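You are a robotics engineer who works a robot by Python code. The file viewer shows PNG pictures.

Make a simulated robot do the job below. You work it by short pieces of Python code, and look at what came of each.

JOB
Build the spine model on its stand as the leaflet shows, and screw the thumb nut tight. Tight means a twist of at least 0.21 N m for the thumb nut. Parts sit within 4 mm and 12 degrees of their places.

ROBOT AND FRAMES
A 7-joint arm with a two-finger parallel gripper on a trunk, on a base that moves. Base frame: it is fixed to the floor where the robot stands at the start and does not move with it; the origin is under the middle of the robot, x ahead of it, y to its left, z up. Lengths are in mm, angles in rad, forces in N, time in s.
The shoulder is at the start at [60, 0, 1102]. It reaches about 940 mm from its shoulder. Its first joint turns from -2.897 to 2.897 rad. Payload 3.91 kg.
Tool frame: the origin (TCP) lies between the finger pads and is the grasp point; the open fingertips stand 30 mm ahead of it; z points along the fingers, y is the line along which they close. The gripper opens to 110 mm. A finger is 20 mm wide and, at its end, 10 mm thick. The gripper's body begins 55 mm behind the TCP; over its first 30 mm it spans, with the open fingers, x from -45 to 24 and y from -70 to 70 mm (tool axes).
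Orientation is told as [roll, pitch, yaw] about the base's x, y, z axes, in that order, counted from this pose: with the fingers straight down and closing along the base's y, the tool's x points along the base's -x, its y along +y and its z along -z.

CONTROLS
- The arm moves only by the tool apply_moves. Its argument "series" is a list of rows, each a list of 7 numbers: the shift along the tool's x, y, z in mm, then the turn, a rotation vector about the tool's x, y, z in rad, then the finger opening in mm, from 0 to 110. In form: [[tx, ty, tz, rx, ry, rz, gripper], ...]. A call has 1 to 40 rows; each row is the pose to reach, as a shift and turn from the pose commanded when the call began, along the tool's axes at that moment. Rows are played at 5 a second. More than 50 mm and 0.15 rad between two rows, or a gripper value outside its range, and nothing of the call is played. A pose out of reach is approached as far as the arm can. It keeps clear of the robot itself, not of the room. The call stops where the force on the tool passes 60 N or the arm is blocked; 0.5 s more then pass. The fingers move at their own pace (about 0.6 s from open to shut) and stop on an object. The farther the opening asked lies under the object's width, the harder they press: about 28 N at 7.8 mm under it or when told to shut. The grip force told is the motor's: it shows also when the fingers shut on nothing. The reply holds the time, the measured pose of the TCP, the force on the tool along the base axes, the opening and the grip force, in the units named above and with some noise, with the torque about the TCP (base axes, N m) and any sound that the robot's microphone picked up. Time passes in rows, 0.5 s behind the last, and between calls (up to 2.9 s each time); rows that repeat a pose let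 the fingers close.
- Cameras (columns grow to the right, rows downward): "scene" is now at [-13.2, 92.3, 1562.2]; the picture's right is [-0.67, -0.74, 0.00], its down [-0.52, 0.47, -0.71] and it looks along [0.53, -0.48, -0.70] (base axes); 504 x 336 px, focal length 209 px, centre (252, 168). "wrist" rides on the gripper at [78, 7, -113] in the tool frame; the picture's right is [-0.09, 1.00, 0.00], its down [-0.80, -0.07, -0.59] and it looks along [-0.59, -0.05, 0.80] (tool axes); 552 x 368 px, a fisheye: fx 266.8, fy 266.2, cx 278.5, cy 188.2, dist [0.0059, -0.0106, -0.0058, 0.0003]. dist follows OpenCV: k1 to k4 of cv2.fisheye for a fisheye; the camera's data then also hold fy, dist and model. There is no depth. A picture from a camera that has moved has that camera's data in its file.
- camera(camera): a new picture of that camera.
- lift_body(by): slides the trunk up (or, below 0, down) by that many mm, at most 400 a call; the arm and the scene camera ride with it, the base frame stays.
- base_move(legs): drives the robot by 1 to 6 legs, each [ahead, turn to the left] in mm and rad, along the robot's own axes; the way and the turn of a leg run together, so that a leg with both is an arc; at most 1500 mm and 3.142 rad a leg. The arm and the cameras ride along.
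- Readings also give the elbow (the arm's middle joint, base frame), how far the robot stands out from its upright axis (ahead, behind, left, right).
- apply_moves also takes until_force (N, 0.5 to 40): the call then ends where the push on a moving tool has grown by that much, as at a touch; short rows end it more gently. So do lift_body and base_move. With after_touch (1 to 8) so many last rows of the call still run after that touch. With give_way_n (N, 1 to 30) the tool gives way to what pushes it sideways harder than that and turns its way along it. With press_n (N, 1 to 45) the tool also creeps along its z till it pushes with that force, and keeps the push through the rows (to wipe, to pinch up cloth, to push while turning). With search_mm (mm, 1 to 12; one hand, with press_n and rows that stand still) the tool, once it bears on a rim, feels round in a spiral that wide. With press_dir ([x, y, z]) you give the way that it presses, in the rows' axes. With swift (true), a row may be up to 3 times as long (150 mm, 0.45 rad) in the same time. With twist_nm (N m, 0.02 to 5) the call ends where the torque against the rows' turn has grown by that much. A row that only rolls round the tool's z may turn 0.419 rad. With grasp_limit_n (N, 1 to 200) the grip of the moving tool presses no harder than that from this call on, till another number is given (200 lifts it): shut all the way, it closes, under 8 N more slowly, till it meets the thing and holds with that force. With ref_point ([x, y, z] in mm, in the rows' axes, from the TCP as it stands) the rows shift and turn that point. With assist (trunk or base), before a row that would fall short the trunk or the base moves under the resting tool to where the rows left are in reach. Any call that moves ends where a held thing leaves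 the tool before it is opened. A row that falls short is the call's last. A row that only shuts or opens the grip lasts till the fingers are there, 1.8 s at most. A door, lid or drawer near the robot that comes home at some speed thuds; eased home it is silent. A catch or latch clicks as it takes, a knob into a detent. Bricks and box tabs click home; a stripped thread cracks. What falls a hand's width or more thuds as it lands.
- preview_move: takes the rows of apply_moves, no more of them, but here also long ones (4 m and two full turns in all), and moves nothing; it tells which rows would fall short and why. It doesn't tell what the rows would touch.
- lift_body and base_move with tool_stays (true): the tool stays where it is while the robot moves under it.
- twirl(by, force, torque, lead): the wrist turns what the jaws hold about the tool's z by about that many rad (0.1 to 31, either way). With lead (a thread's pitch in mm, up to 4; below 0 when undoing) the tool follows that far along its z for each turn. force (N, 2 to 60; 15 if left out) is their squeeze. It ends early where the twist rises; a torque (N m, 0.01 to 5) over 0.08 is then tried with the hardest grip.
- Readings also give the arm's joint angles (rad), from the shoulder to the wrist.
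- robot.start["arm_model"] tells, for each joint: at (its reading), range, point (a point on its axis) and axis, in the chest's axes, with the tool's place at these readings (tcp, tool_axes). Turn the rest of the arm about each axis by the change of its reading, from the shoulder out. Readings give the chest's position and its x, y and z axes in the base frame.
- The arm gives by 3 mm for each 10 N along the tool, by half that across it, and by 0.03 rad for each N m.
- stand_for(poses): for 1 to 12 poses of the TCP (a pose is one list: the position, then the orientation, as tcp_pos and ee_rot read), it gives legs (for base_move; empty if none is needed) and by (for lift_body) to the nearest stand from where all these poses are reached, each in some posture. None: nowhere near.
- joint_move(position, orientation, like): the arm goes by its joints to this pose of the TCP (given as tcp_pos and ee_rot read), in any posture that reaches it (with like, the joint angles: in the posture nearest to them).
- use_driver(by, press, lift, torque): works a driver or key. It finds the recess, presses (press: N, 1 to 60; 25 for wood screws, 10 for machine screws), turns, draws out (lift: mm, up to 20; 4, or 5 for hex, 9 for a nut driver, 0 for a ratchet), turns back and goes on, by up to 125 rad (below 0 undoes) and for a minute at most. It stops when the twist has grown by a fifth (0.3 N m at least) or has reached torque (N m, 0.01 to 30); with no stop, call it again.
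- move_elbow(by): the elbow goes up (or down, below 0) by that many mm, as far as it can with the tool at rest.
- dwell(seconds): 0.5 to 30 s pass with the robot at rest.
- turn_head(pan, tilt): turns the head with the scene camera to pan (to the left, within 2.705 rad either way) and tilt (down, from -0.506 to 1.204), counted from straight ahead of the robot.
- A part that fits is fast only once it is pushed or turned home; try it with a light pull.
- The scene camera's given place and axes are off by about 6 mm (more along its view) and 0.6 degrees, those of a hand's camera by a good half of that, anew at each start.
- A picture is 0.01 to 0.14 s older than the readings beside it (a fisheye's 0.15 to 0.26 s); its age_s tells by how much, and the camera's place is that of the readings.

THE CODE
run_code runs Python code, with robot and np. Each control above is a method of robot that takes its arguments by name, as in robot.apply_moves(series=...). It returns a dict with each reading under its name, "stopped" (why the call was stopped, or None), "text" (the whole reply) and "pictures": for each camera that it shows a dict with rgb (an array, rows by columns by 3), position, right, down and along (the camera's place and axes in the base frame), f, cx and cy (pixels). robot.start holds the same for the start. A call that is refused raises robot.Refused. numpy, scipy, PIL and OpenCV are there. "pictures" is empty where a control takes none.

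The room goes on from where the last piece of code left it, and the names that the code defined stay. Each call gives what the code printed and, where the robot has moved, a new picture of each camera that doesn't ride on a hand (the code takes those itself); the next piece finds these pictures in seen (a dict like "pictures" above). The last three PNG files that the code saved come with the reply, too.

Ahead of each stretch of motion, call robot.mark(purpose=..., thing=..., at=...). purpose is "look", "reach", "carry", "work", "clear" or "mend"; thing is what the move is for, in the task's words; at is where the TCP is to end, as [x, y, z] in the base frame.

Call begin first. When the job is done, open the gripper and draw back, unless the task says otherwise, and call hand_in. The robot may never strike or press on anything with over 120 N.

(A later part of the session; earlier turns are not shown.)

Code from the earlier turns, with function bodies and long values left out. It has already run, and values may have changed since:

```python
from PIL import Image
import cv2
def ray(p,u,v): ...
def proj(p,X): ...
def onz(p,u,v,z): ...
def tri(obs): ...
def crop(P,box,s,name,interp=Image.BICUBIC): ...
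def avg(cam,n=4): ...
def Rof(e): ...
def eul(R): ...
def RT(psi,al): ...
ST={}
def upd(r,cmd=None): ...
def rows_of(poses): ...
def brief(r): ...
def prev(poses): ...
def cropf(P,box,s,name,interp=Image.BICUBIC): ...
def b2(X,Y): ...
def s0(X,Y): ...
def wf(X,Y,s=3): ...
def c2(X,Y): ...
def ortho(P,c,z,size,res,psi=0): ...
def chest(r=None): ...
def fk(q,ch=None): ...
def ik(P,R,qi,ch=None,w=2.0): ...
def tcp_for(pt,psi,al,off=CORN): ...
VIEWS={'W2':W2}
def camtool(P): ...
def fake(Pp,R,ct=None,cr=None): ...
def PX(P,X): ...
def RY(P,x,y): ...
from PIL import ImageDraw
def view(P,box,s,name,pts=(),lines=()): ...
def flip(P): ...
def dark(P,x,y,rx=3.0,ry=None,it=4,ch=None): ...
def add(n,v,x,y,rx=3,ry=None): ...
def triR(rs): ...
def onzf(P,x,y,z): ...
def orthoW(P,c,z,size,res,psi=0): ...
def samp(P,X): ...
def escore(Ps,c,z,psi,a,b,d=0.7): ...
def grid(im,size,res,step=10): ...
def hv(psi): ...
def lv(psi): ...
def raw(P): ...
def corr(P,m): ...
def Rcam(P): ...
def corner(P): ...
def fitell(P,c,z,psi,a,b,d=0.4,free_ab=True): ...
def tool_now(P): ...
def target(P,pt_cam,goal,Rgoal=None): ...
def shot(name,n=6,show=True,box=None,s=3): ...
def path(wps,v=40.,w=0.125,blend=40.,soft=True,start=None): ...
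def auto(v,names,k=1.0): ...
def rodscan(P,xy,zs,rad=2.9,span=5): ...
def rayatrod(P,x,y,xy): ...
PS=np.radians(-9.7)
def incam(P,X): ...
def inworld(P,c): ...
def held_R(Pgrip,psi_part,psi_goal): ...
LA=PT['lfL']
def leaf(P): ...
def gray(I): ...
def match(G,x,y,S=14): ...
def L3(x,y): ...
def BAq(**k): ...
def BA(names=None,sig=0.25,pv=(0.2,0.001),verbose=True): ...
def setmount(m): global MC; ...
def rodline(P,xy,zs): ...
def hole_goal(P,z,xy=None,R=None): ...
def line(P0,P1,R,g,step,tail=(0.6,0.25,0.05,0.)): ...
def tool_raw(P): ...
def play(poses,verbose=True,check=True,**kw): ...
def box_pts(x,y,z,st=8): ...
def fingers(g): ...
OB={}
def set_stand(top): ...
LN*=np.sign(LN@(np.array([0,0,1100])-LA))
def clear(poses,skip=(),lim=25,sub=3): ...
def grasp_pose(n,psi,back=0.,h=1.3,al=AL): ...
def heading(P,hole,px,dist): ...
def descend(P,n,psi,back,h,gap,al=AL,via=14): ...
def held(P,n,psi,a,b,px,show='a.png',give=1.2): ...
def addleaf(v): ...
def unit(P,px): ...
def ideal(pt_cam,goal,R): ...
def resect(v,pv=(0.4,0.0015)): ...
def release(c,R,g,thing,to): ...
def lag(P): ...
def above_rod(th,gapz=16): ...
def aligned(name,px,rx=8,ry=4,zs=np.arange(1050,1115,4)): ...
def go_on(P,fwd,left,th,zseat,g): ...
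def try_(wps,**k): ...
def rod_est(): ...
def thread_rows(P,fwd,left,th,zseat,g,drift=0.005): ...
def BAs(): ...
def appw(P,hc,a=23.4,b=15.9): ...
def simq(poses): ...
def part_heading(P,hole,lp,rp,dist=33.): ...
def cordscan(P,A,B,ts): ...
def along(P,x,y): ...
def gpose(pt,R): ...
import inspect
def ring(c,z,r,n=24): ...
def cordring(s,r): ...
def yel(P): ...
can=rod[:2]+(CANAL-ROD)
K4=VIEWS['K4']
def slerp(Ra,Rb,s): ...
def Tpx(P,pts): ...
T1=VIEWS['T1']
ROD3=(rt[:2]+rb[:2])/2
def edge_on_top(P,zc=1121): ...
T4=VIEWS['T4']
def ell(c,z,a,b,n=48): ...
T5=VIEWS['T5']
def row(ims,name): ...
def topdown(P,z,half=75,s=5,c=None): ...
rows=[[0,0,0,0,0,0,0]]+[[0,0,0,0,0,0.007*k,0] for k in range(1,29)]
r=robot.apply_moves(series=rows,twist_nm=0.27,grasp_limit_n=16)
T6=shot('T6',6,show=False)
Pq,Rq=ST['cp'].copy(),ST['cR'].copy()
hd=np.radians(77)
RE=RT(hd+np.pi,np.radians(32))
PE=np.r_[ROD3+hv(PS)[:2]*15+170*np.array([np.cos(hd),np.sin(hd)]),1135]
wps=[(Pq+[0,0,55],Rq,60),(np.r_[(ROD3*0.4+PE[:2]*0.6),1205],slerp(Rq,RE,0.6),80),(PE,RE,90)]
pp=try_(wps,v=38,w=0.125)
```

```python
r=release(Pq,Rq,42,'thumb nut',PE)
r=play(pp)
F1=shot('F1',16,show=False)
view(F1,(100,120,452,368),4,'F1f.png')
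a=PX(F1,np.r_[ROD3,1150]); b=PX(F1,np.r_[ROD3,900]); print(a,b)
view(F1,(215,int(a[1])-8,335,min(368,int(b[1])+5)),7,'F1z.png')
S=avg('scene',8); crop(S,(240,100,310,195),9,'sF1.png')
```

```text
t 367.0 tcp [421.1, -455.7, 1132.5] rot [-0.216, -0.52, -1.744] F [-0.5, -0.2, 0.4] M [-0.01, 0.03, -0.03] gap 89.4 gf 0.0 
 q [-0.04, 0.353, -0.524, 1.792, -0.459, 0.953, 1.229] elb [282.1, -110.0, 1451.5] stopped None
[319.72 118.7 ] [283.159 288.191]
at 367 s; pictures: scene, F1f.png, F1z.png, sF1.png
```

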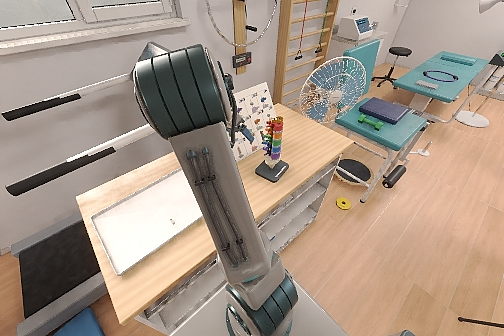

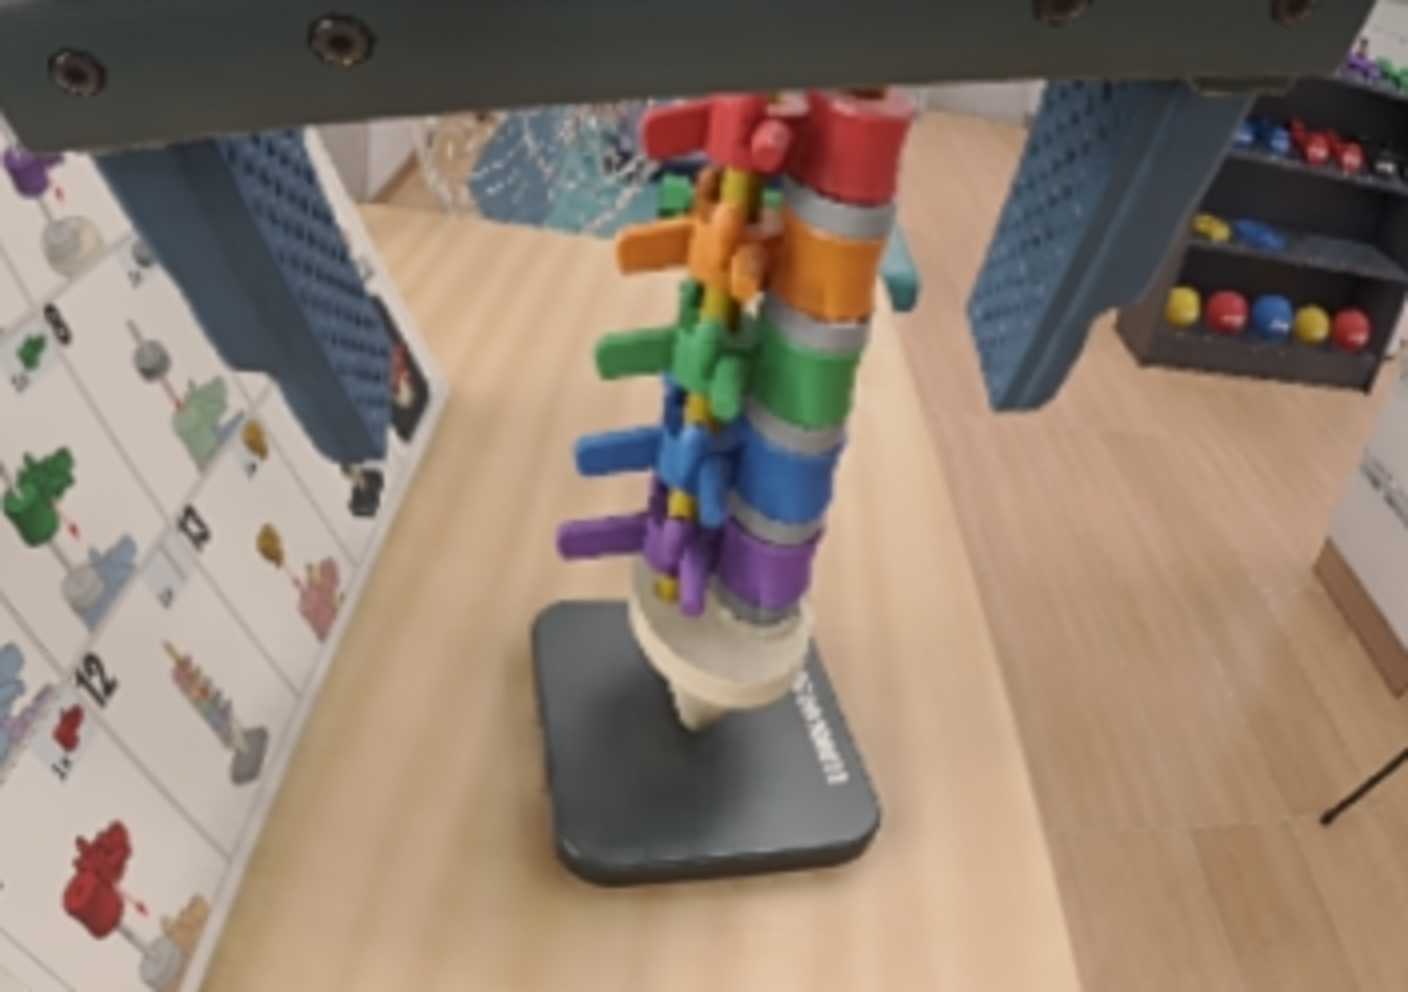

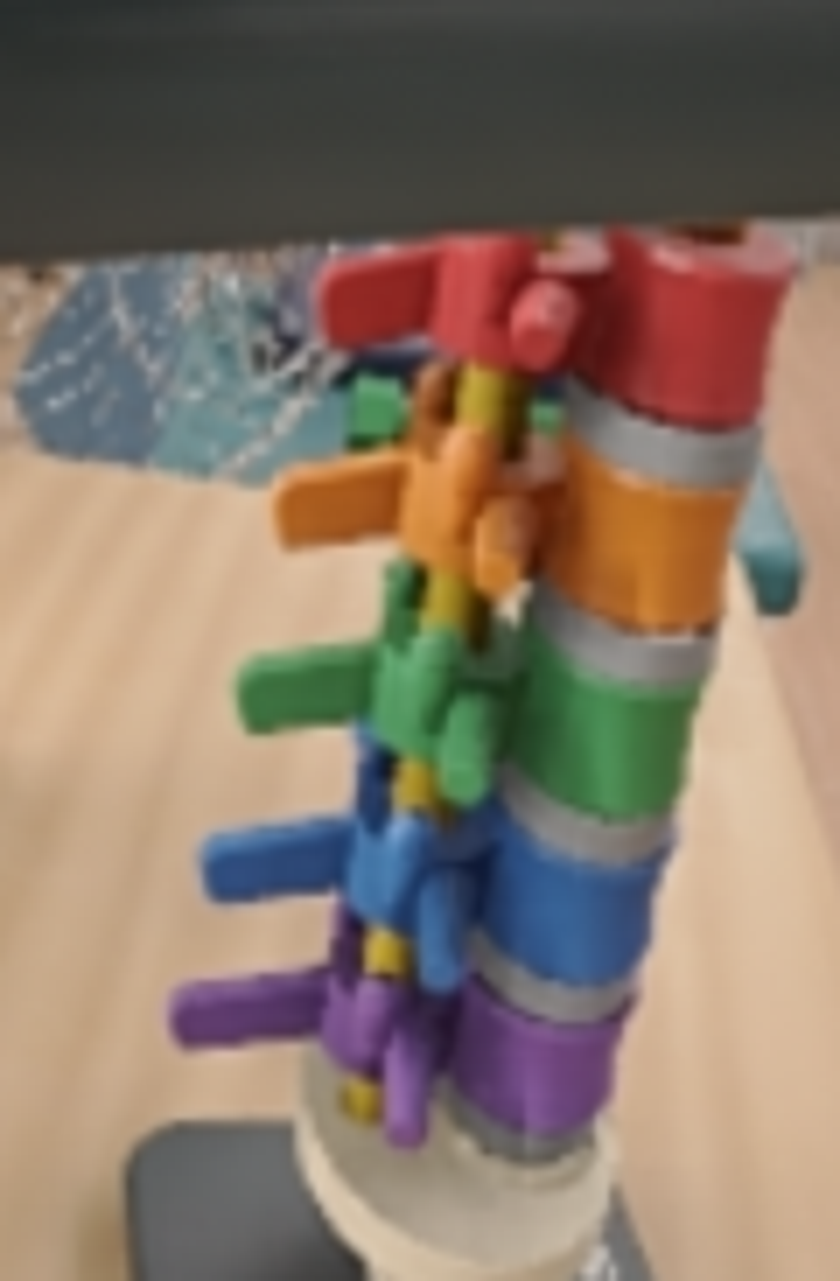

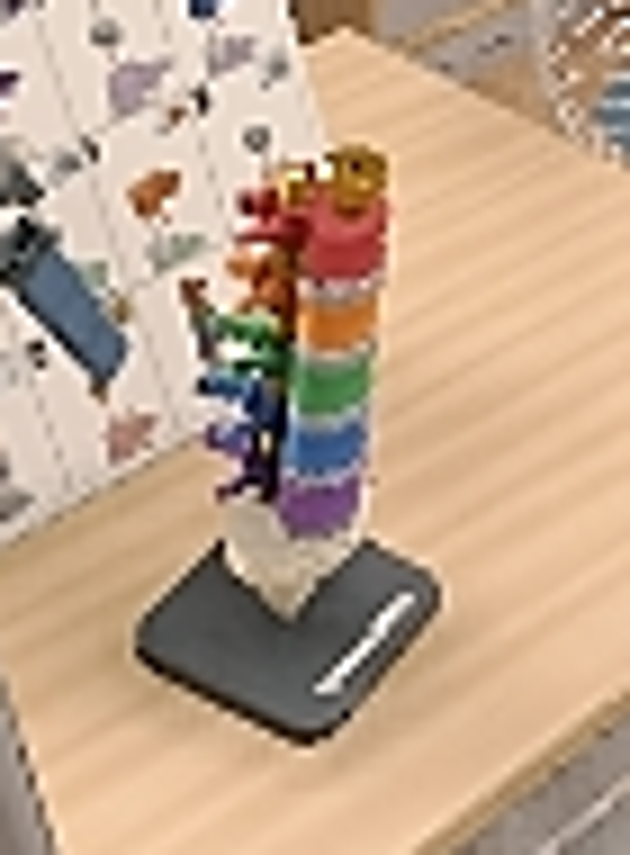

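```python
print(r['text'])
c=robot.camera(camera='wrist'); print(c['text'][:900])
print('cmd',ST['cp'],eul(ST['cR']))
print('cam-derived tcp',tool_now(F1)[0],eul(tool_now(F1)[1]))
addleaf('F1'); resect('F1',pv=(1.5,0.005)); F1=VIEWS['F1']
print('leaflet distance of tcp',(ST['p']-LA)@LN)
Ls=[PX(F1,ring(ROD3,1121,6.5)),PX(F1,ring(can,941.8,5.75))]
row([view(F1,(285,130,335,165),16,None,lines=Ls),view(F1,(250,250,300,285),16,None,lines=Ls)],'cmp.png')
S=avg('scene',8); crop(S,(70,60,380,320),4,'sF2.png')
```

```text
clock: 367.0
tcp_pos: [421.1, -455.7, 1132.5]
ee_rot: [-0.216, -0.52, -1.744]
contact_force: [-0.5, -0.2, 0.4]
moment: [-0.01, 0.03, -0.03]
finger_gap: 89.4
grasp_force: 0.0
joint angles: [-0.04, 0.353, -0.524, 1.792, -0.459, 0.953, 1.229]
elbow: [282.1, -110.0, 1451.5]
joints allow a turn about the tool's z of: [2.967, -4.363]
trunk travel left (down, up): [-548.0, 62.0]
robot x, y, heading: [82.5, -13.7, -0.379]
stands out: [551.0, 257.0, 258.0, 312.0]
chest position: [82.0, -16.8, 1102.5]
chest axes: [[0.928, -0.3726, -0.0001], [0.3726, 0.928, 0.0], [0.0, 0.0, 1.0]]
head pan, tilt: [-0.738, 0.782]
taken
cmd [ 369.212 -427.748 1135.   ] [ 0.    -0.559 -1.798]
cam-derived tcp [ 418.722 -457.935 1134.143] [-0.    -0.567 -2.151]
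F1 37
F1 dv [-2.26 -1.    1.44] [-0.08  0.42  0.14]
leaflet distance of tcp 228.210831066527
at 367 s; pictures: cmp.png, sF2.png
```

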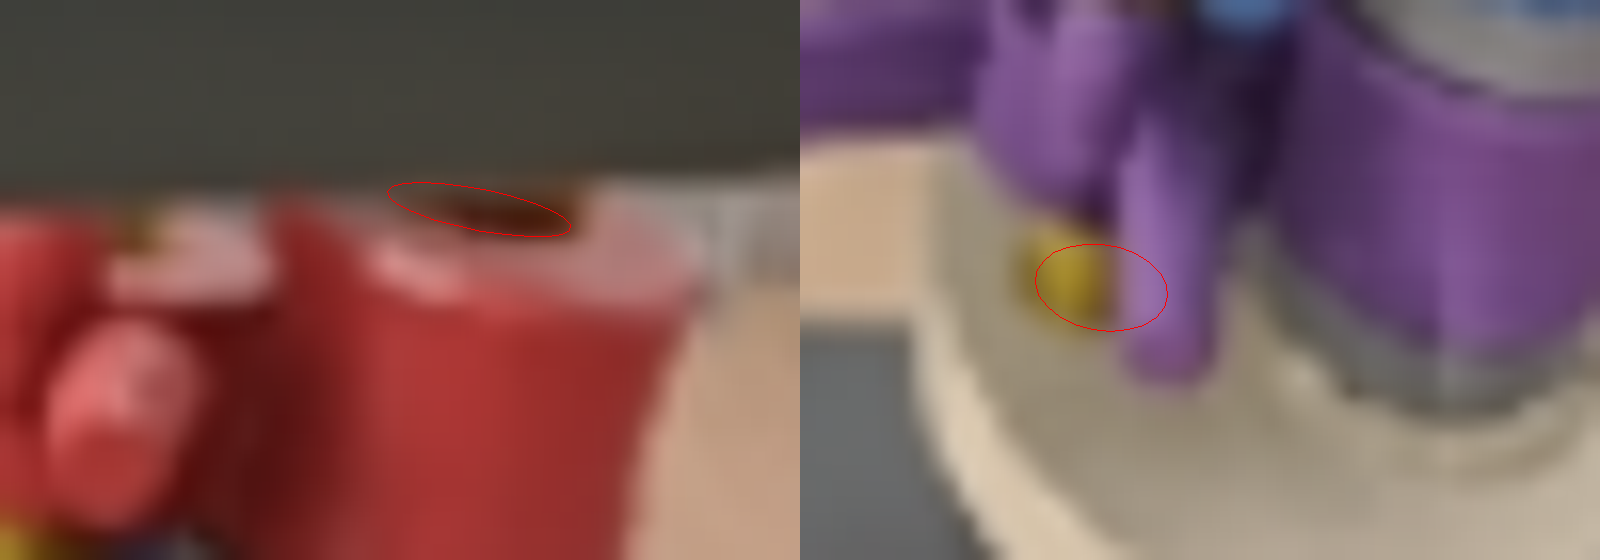

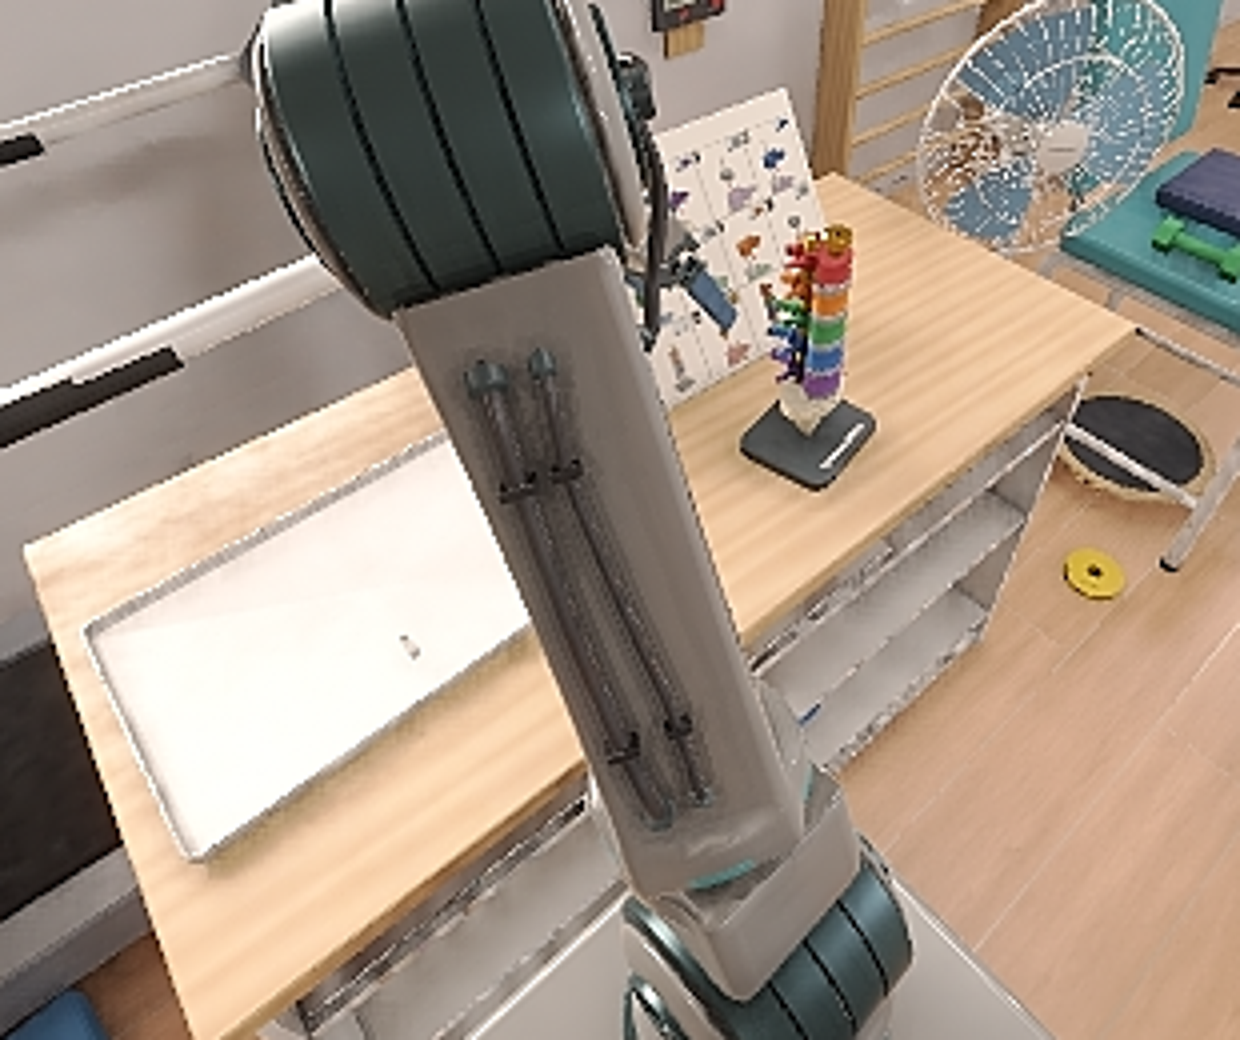

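```python
p_,R_,_=fk(ST['q']); print('fk',p_,eul(R_))
print('reported',ST['p'],eul(ST['R']))
for v in ('T3','T4','T5','T6','F1'):
    P=VIEWS[v]; a,b=tool_now(P); f=fk(P['q'])
    print(v,'cam',eul(b).round(3),'reading',eul(P['R']).round(3),'fk',eul(f[1]).round(3))
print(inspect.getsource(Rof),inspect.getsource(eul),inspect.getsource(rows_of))
# stand, tray, leaflet against the picture taken before the cord was carried
X=np.array([[*ROD3,1121.]]); print('rod px in scene',proj(S,X))
print('hand to model: tcp to rod axis',np.linalg.norm(ST['p'][:2]-ROD3))
```

```text
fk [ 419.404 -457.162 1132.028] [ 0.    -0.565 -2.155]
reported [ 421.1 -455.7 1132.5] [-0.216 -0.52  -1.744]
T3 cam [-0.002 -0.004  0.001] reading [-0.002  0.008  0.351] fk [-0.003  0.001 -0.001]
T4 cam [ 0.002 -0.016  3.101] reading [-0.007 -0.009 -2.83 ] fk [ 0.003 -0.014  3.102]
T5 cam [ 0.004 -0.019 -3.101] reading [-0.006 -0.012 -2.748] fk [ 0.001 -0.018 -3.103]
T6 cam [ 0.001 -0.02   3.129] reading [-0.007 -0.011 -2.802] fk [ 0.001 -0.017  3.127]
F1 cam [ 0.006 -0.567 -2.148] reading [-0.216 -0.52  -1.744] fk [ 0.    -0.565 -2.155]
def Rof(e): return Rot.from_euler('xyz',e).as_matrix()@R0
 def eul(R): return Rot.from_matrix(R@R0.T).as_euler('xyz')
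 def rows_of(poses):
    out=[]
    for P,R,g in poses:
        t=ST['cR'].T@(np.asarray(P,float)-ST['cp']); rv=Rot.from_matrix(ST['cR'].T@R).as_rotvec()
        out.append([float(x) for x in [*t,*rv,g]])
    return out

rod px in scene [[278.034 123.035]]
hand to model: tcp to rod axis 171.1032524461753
at 367 s; pictures: none, as the robot has not moved
```

Request:
hand_in()

```text
Handed in.
```

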